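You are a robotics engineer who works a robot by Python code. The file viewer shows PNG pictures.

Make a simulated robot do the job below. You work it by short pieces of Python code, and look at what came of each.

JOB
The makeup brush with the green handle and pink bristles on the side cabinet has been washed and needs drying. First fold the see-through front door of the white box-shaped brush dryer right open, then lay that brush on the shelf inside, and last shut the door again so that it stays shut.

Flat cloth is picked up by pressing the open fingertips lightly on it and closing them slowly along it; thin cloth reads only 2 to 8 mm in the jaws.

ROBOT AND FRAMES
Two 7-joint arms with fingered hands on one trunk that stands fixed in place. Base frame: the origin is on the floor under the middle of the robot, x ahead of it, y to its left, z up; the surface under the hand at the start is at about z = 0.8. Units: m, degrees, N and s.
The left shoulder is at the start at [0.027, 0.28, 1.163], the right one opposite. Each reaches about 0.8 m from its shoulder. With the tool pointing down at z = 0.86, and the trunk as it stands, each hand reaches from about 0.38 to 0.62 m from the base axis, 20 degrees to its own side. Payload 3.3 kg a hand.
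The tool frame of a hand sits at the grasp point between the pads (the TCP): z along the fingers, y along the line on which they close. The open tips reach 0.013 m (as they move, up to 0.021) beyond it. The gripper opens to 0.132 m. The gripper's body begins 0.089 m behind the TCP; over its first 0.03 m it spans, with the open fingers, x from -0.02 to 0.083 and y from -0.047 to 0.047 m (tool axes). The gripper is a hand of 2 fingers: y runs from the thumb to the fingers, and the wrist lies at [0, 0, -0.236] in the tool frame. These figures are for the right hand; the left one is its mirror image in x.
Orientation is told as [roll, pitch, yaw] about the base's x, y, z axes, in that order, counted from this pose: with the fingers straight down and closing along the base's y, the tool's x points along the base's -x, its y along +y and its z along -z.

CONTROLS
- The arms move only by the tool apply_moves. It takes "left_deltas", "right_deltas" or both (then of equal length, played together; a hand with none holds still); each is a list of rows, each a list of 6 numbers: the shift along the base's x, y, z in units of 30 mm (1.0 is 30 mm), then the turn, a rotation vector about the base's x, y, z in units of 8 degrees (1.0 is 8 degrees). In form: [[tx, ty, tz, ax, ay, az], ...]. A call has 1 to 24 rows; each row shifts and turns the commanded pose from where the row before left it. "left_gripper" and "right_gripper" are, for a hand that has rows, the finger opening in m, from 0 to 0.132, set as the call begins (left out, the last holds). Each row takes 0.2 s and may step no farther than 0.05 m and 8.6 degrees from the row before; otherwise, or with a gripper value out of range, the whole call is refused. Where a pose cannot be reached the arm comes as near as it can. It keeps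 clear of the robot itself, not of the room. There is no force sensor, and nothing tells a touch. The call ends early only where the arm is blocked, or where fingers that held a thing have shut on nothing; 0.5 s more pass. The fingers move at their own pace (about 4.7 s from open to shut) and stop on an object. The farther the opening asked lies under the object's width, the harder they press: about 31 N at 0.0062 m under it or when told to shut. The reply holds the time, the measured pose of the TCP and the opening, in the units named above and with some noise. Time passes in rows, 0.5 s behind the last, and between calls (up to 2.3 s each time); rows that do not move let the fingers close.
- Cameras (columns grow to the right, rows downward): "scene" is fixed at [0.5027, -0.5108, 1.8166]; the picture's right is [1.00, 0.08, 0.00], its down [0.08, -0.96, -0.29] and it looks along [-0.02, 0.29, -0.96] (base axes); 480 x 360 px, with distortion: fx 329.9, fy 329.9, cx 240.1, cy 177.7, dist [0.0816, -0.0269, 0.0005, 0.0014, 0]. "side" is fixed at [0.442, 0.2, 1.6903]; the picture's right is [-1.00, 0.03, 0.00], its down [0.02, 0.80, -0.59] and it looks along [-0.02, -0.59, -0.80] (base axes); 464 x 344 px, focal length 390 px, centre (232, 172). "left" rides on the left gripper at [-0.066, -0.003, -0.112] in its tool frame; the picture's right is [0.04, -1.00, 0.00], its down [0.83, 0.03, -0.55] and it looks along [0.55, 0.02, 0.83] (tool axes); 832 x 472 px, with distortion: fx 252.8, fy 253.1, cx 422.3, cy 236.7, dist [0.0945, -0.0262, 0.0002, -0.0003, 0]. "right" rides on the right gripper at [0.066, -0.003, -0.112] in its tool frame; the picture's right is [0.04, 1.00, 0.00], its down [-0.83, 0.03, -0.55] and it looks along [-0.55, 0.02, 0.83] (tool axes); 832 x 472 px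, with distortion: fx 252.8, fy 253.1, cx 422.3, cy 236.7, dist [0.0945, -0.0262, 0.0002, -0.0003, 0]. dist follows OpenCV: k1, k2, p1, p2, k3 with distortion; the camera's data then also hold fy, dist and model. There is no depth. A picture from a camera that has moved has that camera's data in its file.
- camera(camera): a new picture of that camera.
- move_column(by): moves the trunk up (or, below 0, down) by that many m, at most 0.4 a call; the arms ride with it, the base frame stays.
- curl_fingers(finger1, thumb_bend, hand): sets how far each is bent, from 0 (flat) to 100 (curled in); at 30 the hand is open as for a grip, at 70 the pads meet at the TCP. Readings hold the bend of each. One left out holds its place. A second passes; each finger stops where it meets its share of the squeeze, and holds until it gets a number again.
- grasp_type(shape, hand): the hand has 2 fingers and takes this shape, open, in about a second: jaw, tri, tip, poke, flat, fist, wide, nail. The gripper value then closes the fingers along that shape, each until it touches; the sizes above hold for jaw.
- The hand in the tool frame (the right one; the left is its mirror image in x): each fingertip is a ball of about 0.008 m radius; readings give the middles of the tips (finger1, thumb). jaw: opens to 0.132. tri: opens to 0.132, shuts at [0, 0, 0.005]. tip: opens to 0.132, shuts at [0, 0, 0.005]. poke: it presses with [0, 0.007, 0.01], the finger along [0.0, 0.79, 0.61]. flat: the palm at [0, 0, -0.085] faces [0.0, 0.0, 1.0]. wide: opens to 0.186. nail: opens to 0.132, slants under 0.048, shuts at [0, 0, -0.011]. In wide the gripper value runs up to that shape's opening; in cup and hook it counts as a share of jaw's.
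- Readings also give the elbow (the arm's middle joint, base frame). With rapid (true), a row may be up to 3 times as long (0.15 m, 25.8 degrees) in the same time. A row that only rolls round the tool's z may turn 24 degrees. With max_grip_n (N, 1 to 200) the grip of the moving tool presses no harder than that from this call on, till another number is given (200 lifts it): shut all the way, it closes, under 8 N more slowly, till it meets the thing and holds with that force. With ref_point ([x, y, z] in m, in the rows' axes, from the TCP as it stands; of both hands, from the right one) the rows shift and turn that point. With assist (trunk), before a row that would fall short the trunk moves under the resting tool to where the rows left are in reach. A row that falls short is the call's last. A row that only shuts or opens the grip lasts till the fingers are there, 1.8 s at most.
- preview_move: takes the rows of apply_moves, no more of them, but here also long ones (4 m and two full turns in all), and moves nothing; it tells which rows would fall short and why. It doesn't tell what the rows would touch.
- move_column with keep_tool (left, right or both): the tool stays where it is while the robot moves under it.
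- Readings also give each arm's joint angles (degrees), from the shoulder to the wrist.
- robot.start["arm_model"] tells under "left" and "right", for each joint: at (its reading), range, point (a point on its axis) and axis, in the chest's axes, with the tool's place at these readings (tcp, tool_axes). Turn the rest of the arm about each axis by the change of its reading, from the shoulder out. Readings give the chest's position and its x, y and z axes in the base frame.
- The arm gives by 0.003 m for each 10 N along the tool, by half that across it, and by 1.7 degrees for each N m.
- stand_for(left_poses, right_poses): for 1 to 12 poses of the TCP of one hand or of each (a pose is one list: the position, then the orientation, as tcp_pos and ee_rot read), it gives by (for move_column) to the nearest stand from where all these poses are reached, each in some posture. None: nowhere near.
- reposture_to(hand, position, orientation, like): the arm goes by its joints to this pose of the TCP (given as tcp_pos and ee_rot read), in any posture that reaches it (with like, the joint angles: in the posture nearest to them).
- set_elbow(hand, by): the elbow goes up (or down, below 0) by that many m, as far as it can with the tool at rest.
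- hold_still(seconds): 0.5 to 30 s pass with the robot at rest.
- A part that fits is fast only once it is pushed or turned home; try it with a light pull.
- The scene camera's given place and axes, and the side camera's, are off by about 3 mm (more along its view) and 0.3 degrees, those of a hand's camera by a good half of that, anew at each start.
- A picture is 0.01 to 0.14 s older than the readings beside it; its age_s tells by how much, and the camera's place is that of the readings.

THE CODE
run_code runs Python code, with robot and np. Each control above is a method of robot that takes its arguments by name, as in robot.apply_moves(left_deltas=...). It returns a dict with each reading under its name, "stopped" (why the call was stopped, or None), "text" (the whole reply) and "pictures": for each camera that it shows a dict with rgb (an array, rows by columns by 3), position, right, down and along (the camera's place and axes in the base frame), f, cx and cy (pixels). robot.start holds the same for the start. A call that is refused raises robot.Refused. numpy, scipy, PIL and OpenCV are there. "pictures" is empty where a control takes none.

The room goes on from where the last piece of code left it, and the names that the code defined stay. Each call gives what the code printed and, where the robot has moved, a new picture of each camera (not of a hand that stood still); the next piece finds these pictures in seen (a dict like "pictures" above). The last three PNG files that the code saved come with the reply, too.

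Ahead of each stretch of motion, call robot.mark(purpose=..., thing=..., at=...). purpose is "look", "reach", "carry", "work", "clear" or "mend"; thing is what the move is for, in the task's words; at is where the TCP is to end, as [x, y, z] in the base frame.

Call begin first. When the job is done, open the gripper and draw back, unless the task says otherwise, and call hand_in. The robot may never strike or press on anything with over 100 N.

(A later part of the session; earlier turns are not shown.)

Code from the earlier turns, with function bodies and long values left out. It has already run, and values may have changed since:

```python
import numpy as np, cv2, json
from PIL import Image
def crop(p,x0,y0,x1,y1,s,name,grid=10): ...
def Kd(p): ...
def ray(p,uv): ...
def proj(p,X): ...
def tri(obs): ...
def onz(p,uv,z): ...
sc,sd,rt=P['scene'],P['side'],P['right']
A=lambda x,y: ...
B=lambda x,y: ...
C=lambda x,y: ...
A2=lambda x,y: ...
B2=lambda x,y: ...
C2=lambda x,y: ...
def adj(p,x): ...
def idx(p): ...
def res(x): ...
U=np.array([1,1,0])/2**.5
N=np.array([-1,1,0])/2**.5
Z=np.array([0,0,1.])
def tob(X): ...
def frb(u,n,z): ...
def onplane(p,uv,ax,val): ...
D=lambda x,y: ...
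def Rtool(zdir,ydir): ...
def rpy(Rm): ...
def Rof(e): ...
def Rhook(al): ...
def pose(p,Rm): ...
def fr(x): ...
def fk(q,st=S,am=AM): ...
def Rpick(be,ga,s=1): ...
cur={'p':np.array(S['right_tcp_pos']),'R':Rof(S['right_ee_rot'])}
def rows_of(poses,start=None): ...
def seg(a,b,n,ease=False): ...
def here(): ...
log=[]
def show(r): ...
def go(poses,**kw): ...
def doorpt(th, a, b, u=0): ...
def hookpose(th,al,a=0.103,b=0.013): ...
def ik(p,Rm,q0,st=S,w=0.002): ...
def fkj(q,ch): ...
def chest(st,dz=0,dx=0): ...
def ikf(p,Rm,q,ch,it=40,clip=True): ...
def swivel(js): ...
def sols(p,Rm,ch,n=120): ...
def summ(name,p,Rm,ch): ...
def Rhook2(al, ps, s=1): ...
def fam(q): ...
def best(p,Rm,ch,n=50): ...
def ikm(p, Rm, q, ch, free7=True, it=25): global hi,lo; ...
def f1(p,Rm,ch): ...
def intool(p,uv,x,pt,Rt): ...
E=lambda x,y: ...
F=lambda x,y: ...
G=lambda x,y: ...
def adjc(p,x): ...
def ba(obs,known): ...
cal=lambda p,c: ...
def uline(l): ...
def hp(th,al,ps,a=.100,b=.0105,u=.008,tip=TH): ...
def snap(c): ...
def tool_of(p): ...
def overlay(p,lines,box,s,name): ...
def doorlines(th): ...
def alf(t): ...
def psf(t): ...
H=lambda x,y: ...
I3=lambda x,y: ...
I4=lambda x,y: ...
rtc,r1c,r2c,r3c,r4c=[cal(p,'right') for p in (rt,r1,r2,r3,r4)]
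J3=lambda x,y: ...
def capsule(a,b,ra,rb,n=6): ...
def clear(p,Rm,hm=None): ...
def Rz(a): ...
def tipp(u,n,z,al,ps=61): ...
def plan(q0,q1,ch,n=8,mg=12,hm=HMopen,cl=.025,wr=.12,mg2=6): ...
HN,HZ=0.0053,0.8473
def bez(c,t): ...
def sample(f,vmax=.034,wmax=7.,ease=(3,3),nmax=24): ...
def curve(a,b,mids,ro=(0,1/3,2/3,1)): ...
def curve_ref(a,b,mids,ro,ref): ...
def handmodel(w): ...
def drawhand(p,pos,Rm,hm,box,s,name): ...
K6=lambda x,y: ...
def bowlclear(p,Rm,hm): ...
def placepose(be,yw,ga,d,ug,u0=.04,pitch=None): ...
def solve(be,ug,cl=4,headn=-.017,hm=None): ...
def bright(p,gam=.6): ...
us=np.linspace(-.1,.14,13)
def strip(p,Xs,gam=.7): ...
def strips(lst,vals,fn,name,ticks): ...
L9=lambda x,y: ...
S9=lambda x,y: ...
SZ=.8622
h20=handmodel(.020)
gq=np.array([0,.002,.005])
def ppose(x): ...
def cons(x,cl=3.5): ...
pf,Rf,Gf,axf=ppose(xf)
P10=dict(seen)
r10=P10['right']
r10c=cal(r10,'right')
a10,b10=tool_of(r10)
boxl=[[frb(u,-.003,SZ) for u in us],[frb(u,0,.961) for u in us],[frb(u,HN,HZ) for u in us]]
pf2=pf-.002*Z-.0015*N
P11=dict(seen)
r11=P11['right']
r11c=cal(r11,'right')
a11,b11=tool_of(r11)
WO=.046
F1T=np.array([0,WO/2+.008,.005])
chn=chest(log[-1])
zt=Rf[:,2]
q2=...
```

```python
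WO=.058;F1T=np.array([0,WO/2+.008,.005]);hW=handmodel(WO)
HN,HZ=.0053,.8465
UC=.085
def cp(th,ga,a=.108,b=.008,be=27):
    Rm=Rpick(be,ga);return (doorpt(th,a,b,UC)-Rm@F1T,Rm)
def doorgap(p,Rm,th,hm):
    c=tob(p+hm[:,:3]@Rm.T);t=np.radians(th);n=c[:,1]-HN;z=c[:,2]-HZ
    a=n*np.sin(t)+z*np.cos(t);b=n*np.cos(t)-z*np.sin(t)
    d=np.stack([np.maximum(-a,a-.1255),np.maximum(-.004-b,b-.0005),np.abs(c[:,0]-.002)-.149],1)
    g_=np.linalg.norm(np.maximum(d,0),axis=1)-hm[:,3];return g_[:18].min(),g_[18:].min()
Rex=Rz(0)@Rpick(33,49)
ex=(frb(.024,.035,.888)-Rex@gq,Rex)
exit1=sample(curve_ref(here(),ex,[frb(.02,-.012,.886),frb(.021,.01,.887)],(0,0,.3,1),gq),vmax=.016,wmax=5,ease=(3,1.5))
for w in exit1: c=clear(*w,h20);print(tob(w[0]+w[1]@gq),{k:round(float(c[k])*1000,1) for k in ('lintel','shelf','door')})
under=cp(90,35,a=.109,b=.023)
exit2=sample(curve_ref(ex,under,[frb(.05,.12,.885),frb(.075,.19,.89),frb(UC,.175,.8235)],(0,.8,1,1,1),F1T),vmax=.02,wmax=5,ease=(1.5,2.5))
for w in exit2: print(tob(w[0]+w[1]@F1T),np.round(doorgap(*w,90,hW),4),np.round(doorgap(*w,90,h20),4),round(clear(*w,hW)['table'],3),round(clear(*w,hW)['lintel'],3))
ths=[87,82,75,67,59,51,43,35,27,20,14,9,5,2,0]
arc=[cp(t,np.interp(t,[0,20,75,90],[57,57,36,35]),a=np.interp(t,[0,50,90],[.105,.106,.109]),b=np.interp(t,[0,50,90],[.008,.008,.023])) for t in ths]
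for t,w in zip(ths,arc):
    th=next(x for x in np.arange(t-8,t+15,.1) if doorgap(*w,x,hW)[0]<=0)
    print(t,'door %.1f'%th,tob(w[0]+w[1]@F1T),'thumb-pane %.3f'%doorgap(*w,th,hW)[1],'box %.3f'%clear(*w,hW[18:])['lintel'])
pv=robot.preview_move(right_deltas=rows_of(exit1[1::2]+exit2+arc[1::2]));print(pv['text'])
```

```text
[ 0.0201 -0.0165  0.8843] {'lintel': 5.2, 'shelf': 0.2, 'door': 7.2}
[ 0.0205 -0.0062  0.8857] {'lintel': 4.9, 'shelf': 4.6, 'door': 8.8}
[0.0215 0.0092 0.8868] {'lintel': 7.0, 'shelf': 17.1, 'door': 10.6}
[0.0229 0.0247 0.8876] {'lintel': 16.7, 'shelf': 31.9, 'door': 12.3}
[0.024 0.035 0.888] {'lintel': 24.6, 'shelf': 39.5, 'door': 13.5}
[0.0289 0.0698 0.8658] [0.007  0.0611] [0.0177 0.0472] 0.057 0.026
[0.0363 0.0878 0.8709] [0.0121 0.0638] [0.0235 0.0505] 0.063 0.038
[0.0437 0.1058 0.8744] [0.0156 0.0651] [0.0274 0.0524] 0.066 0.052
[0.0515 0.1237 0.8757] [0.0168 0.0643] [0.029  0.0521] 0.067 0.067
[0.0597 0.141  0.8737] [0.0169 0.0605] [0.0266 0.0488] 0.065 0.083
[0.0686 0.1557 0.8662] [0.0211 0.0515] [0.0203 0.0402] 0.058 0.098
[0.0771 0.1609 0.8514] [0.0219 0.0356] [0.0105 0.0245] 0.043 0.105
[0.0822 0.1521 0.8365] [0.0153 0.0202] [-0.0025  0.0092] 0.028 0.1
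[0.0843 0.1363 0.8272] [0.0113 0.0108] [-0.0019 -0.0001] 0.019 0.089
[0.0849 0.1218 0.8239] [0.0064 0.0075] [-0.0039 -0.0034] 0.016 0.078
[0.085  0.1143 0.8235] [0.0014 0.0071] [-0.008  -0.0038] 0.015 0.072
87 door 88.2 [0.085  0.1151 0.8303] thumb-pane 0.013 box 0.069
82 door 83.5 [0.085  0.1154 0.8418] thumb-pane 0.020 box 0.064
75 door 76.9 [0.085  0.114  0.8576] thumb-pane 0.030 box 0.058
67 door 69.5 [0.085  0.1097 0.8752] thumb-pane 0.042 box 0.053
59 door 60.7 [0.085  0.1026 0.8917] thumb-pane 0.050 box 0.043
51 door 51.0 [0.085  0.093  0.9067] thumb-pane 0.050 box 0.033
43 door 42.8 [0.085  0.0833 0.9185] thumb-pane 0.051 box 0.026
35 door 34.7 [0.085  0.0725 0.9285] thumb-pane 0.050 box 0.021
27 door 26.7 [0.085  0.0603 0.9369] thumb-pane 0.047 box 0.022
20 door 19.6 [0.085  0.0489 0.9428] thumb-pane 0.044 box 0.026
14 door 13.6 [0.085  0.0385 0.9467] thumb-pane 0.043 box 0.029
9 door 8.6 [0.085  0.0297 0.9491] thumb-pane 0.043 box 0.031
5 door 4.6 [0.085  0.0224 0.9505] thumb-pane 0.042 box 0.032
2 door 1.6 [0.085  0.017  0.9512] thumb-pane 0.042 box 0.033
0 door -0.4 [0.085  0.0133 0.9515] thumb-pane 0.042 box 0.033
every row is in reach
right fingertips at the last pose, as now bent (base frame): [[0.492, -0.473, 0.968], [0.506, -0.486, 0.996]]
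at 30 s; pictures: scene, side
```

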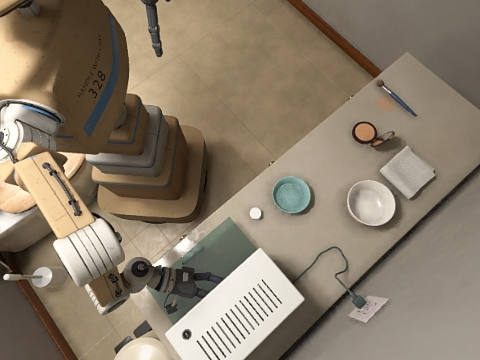

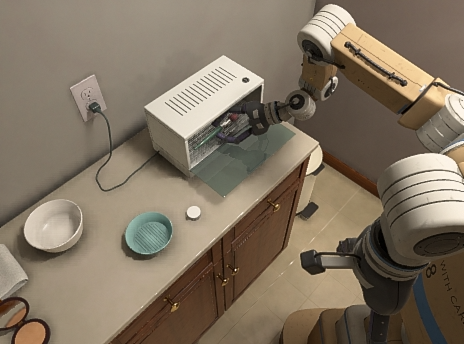

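```python
WO=.061;F1T=np.array([0,WO/2+.008,.005]);hW=handmodel(WO)
ex=(frb(.024,.032,.889)-Rex@gq,Rex)
exit1=sample(curve_ref(here(),ex,[frb(.02,-.014,.887),frb(.021,.01,.886)],(0,0,.3,1),gq),vmax=.016,wmax=5,ease=(3,1.5))
under=cp(90,35,a=.109,b=.025)
exit2=sample(curve_ref(ex,under,[frb(.05,.12,.88),frb(.075,.185,.885),frb(UC,.175,.8215)],(0,.8,1,1,1),F1T),vmax=.019,wmax=5,ease=(1.5,2.5))
print([round(clear(*w,h20)['lintel']*1000,1).item() for w in exit1])
for i,w in enumerate(exit2): print(tob(w[0]+w[1]@F1T),np.round(doorgap(*w,90,handmodel(min(WO,.02+.0056*(i+1)))),4))
pv=robot.preview_move(right_deltas=rows_of(exit1+exit2));print(pv['text'])
if 'fall short' not in pv['text']:
    robot.mark(purpose='clear',thing='makeup brush with the green handle and pink bristles',at=list(map(float,ex[0])))
    r=go(exit1)
    if not r['stopped']:
        robot.mark(purpose='reach',thing='front door of the brush dryer',at=list(map(float,under[0])))
        r=go(exit2,right_gripper=WO,max_grip_n=200)
```

```text
[4.7, 4.4, 6.1, 14.4, 21.4]
[0.0289 0.0679 0.8647] [0.0164 0.0493]
[0.0361 0.0859 0.8688] [0.0197 0.0534]
[0.0435 0.1037 0.8714] [0.0207 0.0561]
[0.0512 0.1214 0.8722] [0.0193 0.0569]
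[0.0594 0.1384 0.8701] [0.0153 0.0548]
[0.0682 0.1531 0.863 ] [0.0159 0.048 ]
[0.0768 0.1594 0.849 ] [0.0196 0.0344]
[0.0821 0.1515 0.8341] [0.0159 0.0195]
[0.0843 0.136  0.825 ] [0.0128 0.0103]
[0.0849 0.1216 0.8219] [0.0069 0.0072]
[0.085  0.1143 0.8215] [0.0018 0.0068]
every row is in reach
right fingertips at the last pose, as now bent (base frame): [[0.428, -0.409, 0.835], [0.449, -0.429, 0.853]]
stopped None t 31.1 tcp box [0.0196 0.0327 0.8932] cmd [0.0213 0.0339 0.8933] rot [-53.6, -21.0, 71.1] [-53.9 -20.9  71.1] w 0.0197
 q [119.6, 32.9, 137.2, 119.9, 74.1, -38.9, -39.6] elbow [0.2434, -0.4524, 1.2521] tips [[0.0004, 0.0186, 0.0056], [0.0002, -0.018, 0.0052]] bend [64.0, 64.0] chest [0.0119, -0.0017, 1.1646]
stopped None t 34.3 tcp box [0.0812 0.0854 0.8491] cmd [0.0827 0.0853 0.8472] rot [-38.1, -21.7, 61.4] [-38.2 -21.8  61.3] w 0.0601
 q [107.0, -2.5, 129.7, 122.9, 68.1, -46.4, 4.5] elbow [0.3115, -0.2901, 1.2212] tips [[0.0004, 0.0378, 0.0046], [0.0006, -0.0387, 0.0047]] bend [52.0, 52.0] chest [0.011, -0.0015, 1.163]
at 34 s; pictures: scene, right, side
```

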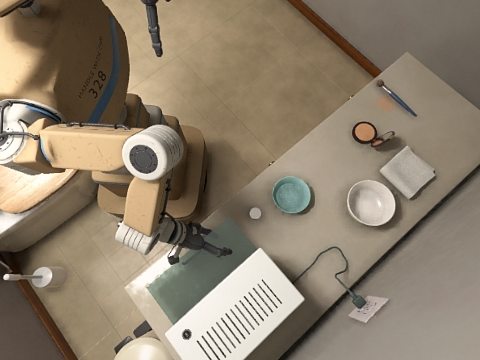

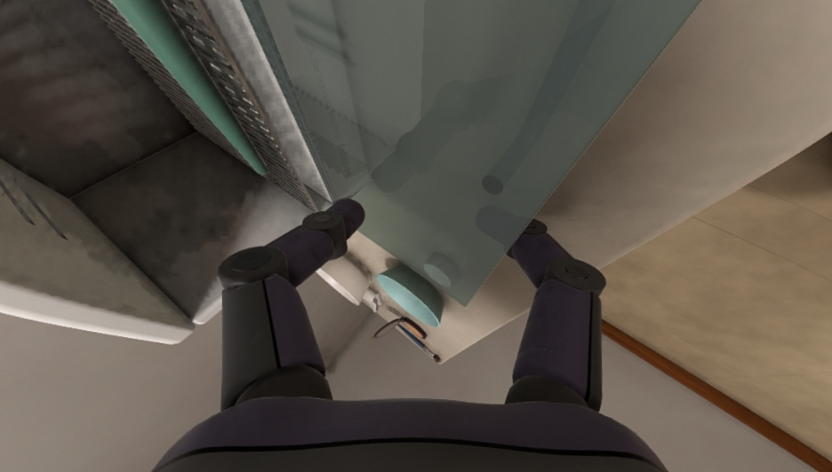

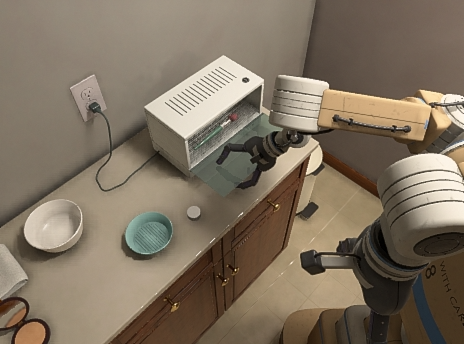

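```python
P12=dict(seen)
ths=[88.5,85.5,81,74.5,67,59,51,43,35,27,20,14,9,5.5,3,1.2,0]
arc=[cp(t,np.interp(t,[0,20,75,90],[56,56,36,35]),a=np.interp(t,[0,50,90],[.105,.106,.109]),b=np.interp(t,[0,50,90],[.008,.008,.025])) for t in ths]
pv=robot.preview_move(right_deltas=rows_of(arc));print(pv['text'],min(clear(*w,hW[18:])['lintel'] for w in arc))
if 'fall short' not in pv['text']:
    robot.mark(purpose='work',thing='front door of the brush dryer',at=list(map(float,arc[-1][0])))
    r=go(arc)
crop(bright(P12['side'],.8),180,80,300,200,8,'c.png')
```

```text
every row is in reach
right fingertips at the last pose, as now bent (base frame): [[0.489, -0.469, 0.952], [0.519, -0.499, 1.016]] 0.019998785632270883
stopped None t 38.2 tcp box [ 0.082  -0.0057  0.9858] cmd [ 0.0827 -0.0045  0.9859] rot [-58.8, -14.5, 68.0] [-59.  -14.7  67.9] w 0.0607
 q [118.7, -6.1, 119.6, 121.2, 64.9, -49.3, 4.9] elbow [0.2962, -0.2729, 1.2815] tips [[0.0004, 0.0378, 0.0046], [0.0006, -0.0387, 0.0047]] bend [52.0, 52.0] chest [0.011, -0.0018, 1.1641]
at 38 s; pictures: scene, right, side, c.png
```

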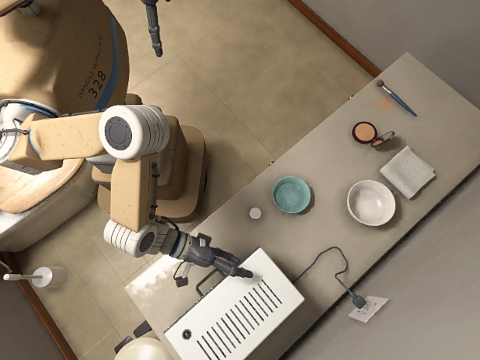

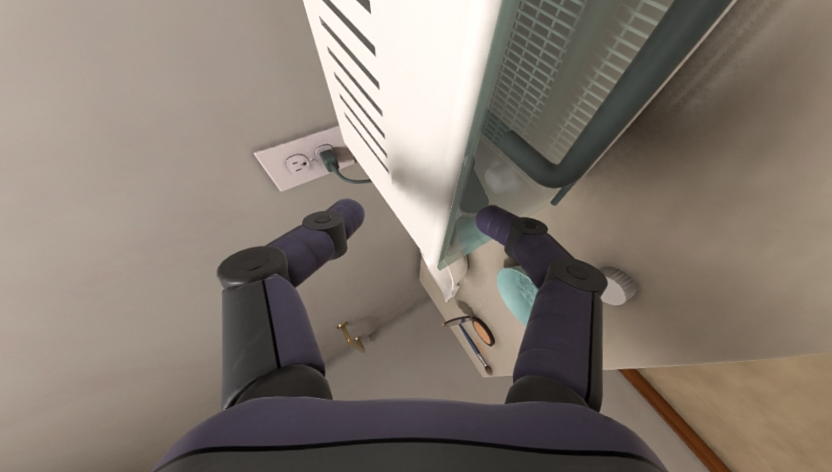

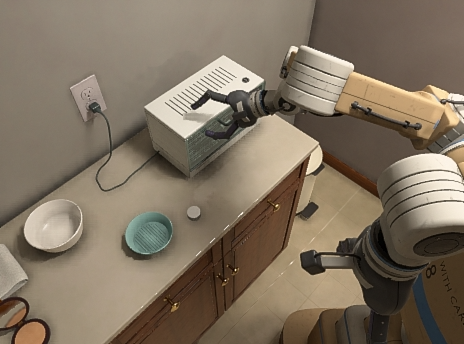

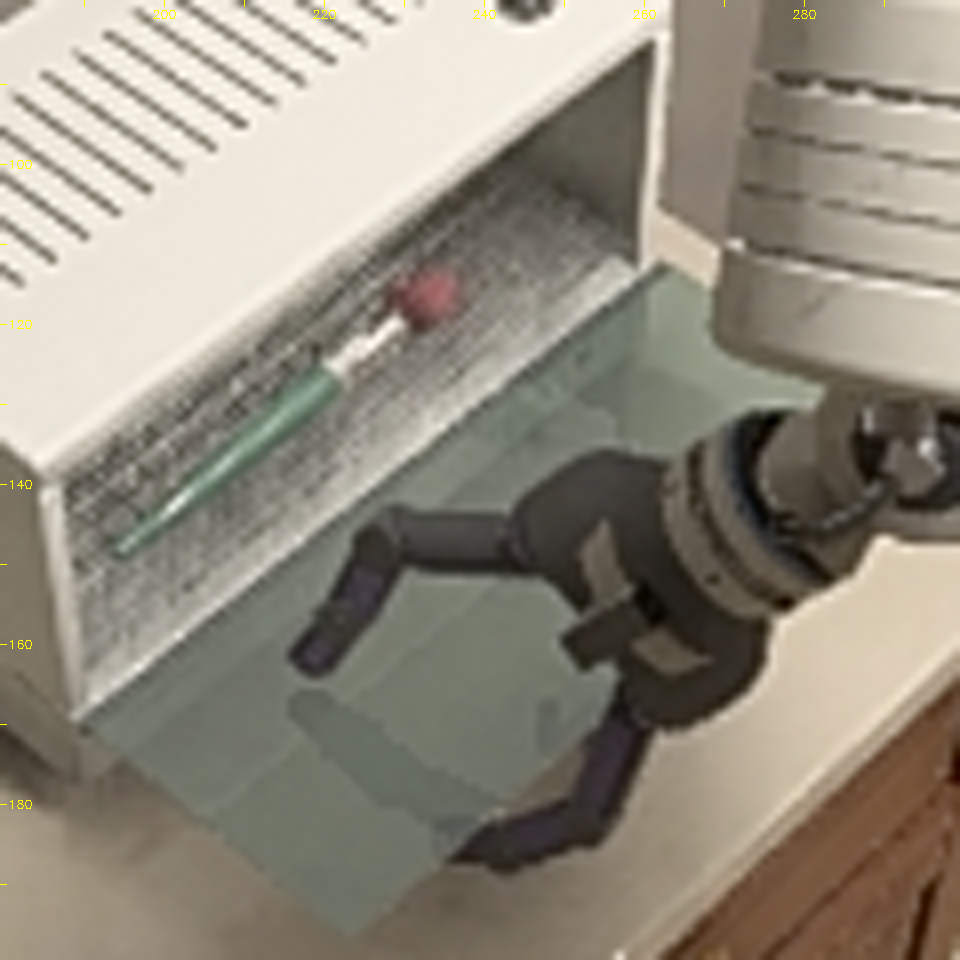

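```python
P13=dict(seen);r13=P13['right'];r13c=cal(r13,'right')
a13,b13=tool_of(r13);print(tob(a13+b13@F1T),tob(cur['p']+cur['R']@F1T))
overlay(r13c,[[frb(u,.033,.9557) for u in np.linspace(-.02,.025,6)],[frb(u,.004,.9705) for u in np.linspace(-.02,.149,14)]],(390,0,700,300),4,'a.png')
def pair(pa,pb,box,s,name):
    x0,y0,x1,y1=box
    Image.fromarray(np.hstack([cv2.resize(np.ascontiguousarray(p['rgb'][y0:y1,x0:x1]),None,fx=s,fy=s,interpolation=cv2.INTER_CUBIC) for p in (pa,pb)])).save(name)
pair(sc,P13['scene'],(155,235,275,345),6,'b.png')
def shift(pa,pb,box):
    x0,y0,x1,y1=box;A_=cv2.cvtColor(pa['rgb'],cv2.COLOR_RGB2GRAY)[y0:y1,x0:x1].astype(np.float32);B_=cv2.cvtColor(pb['rgb'],cv2.COLOR_RGB2GRAY)[y0:y1,x0:x1].astype(np.float32)
    cc,M=cv2.findTransformECC(A_,B_,np.eye(2,3,dtype=np.float32),cv2.MOTION_TRANSLATION,(3,100,1e-6),None,1);return round(cc,3),M[:,2]
print('handle',shift(sc,P13['scene'],(193,272,212,296)),'button',shift(sc,P13['scene'],(177,324,196,343)))
```

```text
[0.0853 0.0126 0.9508] [0.085  0.0133 0.9515]
handle (0.932, array([-0.1715, -0.1086], dtype=float32)) button (1.0, array([-0.0161,  0.0038], dtype=float32))
at 38 s; pictures: a.png, b.png
```

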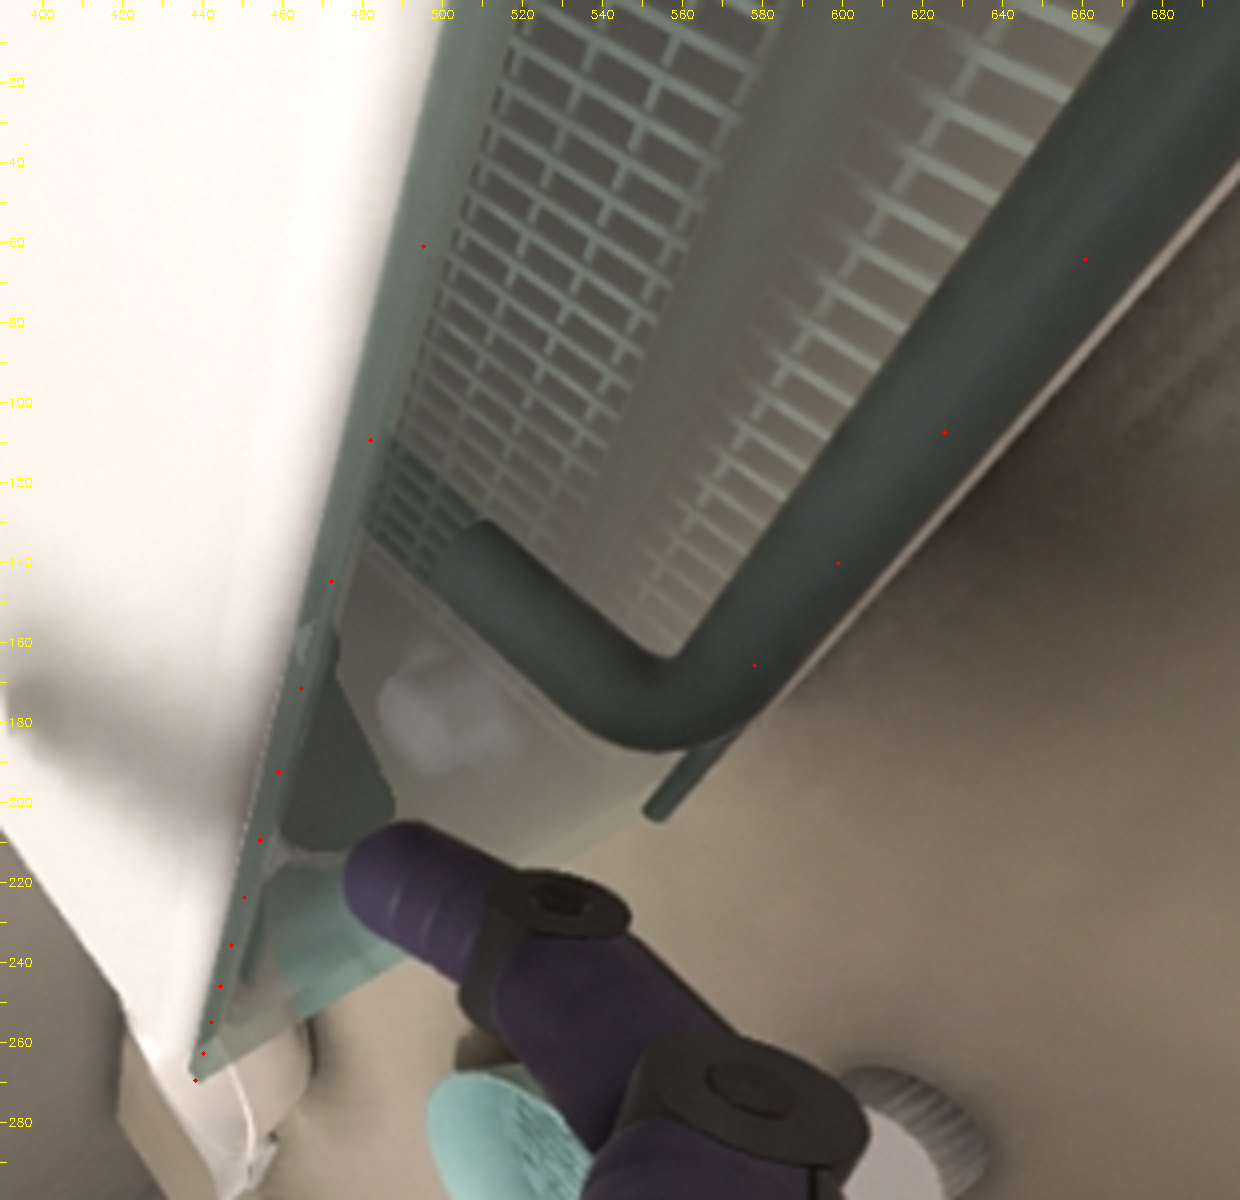

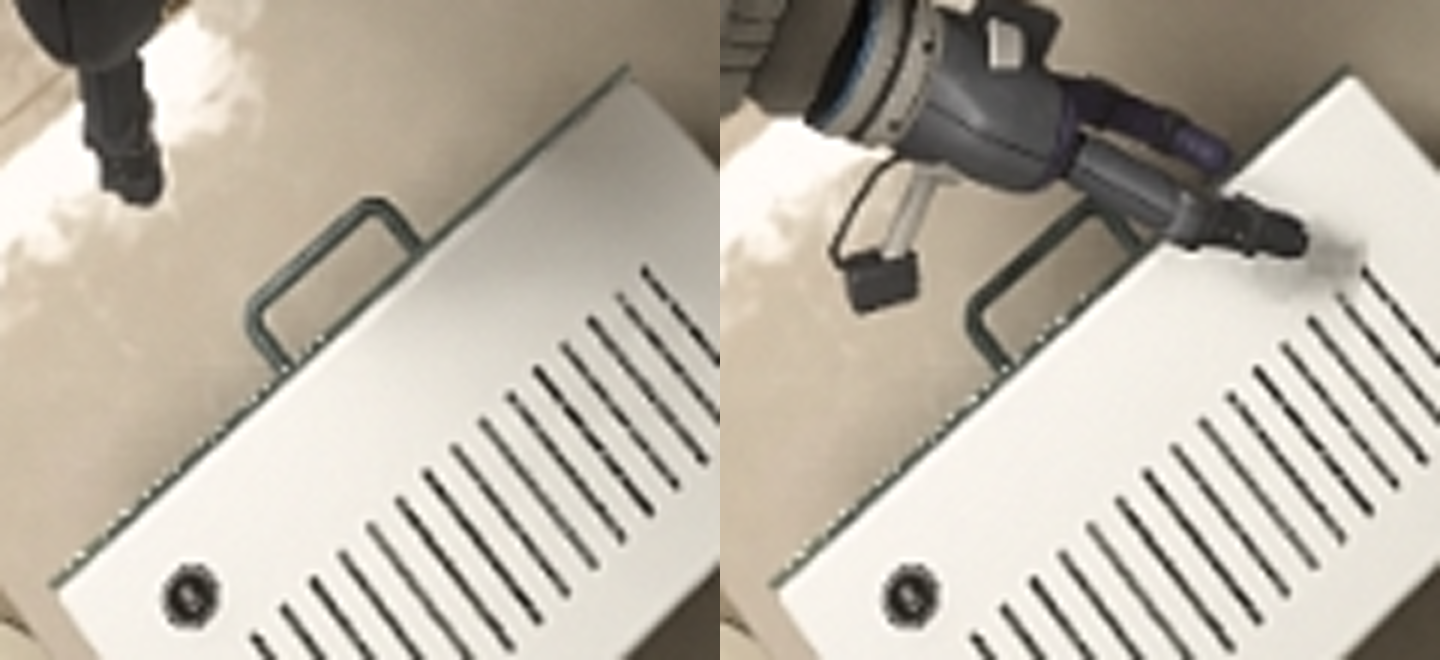

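```python
print('door corner',shift(sc,P13['scene'],(160,318,178,338)))
Re=Rpick(27,40);end=(frb(.07,.09,1.04),Re)
back=sample(curve(here(),end,[cur['p']+.04*N+.003*Z,frb(.075,.07,1.01)],(0,0,.6,1)),vmax=.016,wmax=4,ease=(4,4))
print(len(back),[round(clear(*w,handmodel(min(.132,WO+.0056*(i+2))))['lintel'],3).item() for i,w in enumerate(back)])
pv=robot.preview_move(right_deltas=rows_of(back));print(pv['text'])
if 'fall short' not in pv['text']:
    robot.mark(purpose='clear',thing='front door of the brush dryer',at=list(map(float,end[0])))
    r=go(back,right_gripper=.132)
```

```text
door corner (0.99, array([-0.047 ,  0.0117], dtype=float32))
11 [0.016, 0.024, 0.036, 0.051, 0.059, 0.068, 0.078, 0.088, 0.097, 0.103, 0.107]
every row is in reach
right fingertips at the last pose, as now bent (base frame): [[0.407, -0.405, 1.013], [0.448, -0.446, 1.062]]
stopped None t 40.7 tcp box [0.0693 0.0884 1.0411] cmd [0.07 0.09 1.04] rot [-43.4, -20.1, 63.0] [-43.3 -20.4  63.1] w 0.1308
 q [140.4, -12.8, 113.0, 137.4, 68.5, -18.1, 2.1] elbow [0.2298, -0.2451, 1.3723] tips [[0.0005, 0.0736, 0.0053], [0.0004, -0.0751, 0.0051]] bend [30.0, 30.0] chest [0.0106, -0.0015, 1.1636]
at 41 s; pictures: scene, right, side
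```

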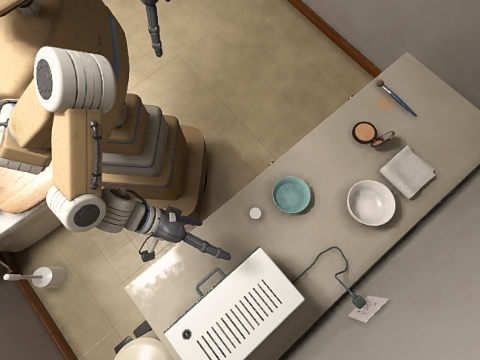

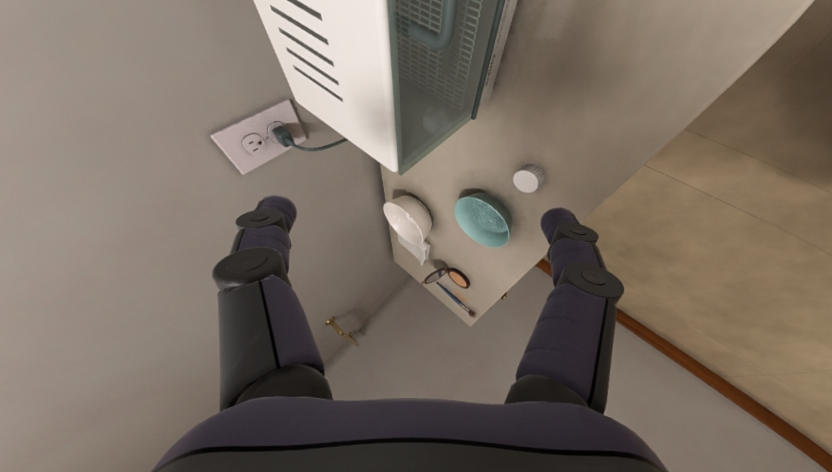

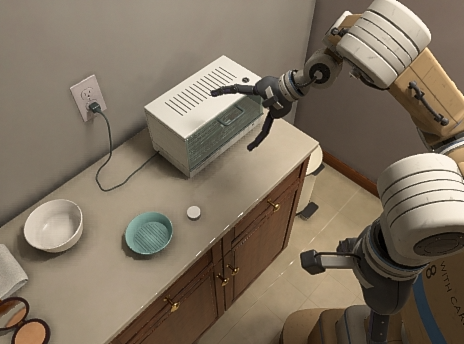

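```python
scF,_=snap('scene');sdF,_=snap('side');rF,_=snap('right')
for nm,b in (('door corner',(160,318,178,338)),('handle',(193,264,228,298)),('button',(177,324,196,343)),('cap',(245,203,266,224)),('green bowl',(270,185,318,218)),('white bowl',(342,175,402,230)),('compact',(346,116,400,152))):
    print(nm,shift(sc,scF,b))
pair(bright(sd,.8),bright(sdF,.8),(175,70,275,185),7,'a.png')
crop(bright(rF,.7),360,0,540,190,5,'b.png')
```

```text
door corner (0.99, array([-0.0403, -0.0006], dtype=float32))
handle (0.883, array([ 0.015 , -0.1374], dtype=float32))
button (1.0, array([-0.0155, -0.0043], dtype=float32))
cap (0.974, array([0.0172, 0.0527], dtype=float32))
green bowl (0.949, array([ 0.0341, -0.1249], dtype=float32))
white bowl (0.999, array([-0.008 ,  0.0204], dtype=float32))
compact (0.999, array([-0.0098,  0.0033], dtype=float32))
at 41 s; pictures: a.png, b.png
```

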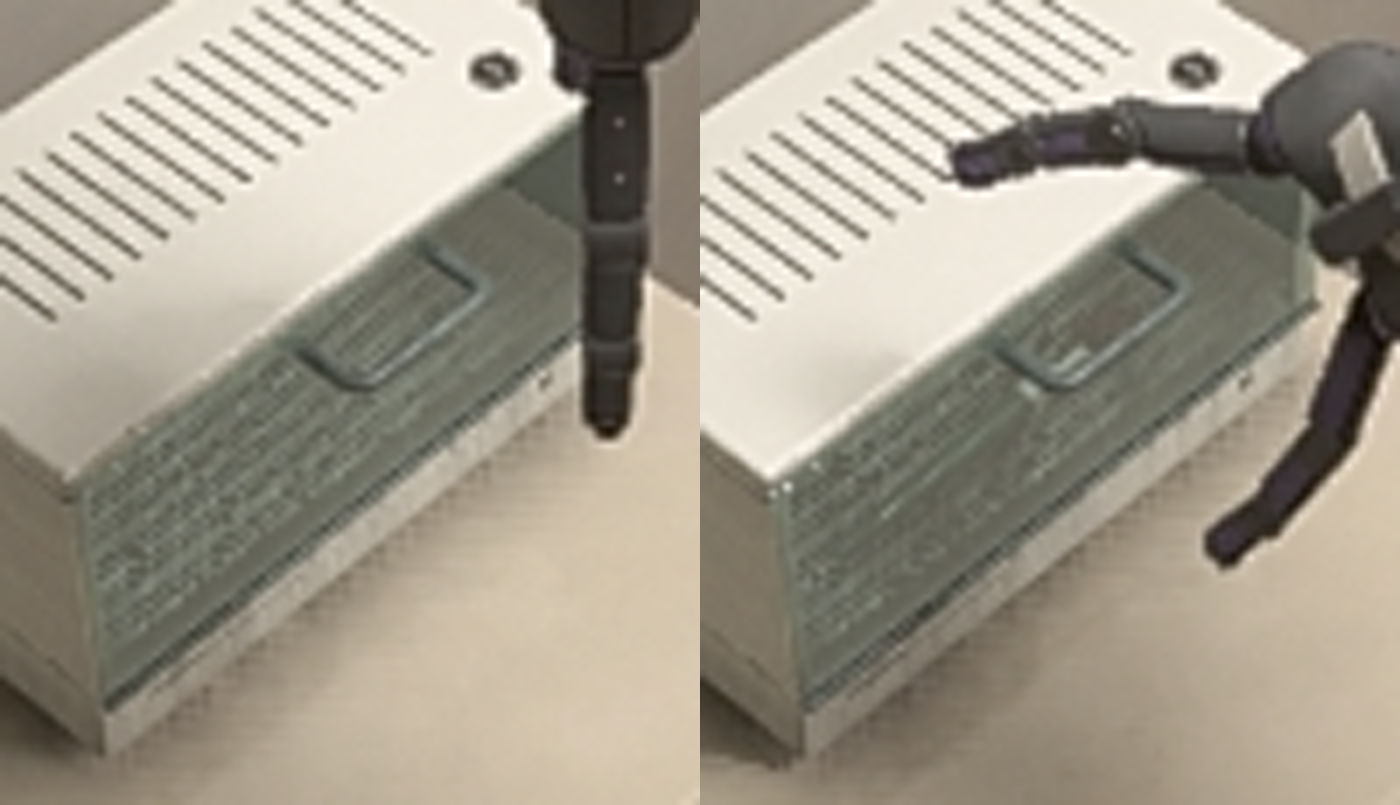

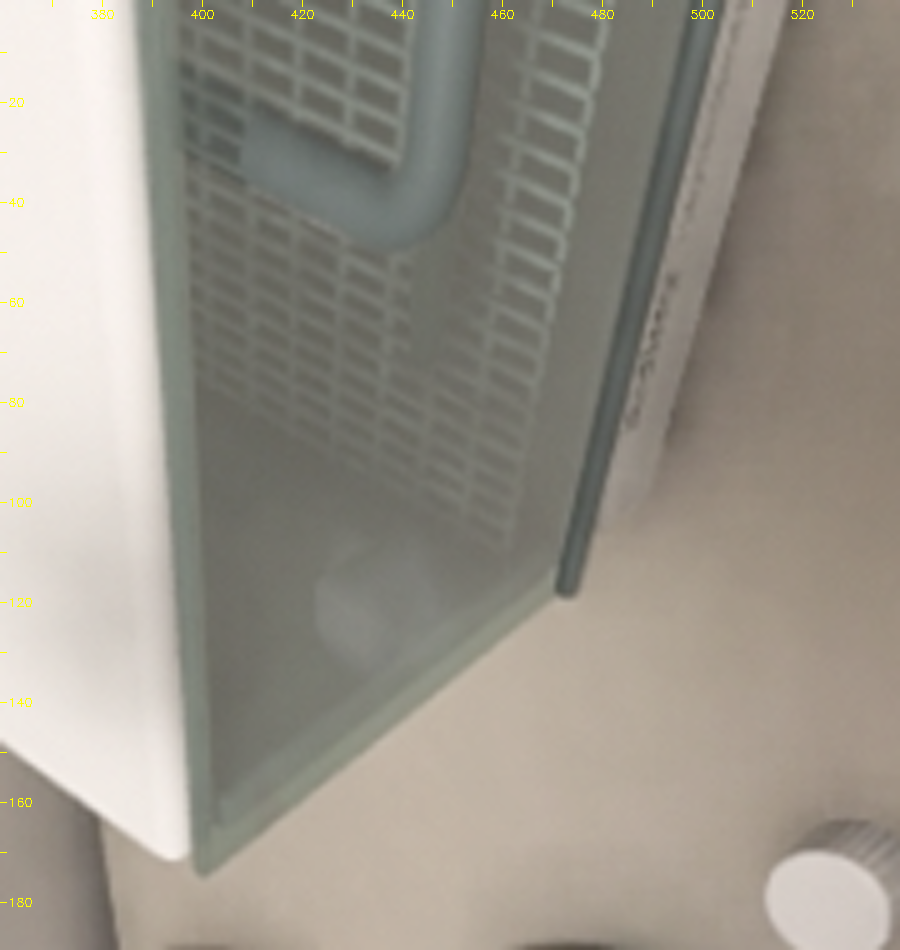

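Request:
hand_in()

```text
Handed in.
```

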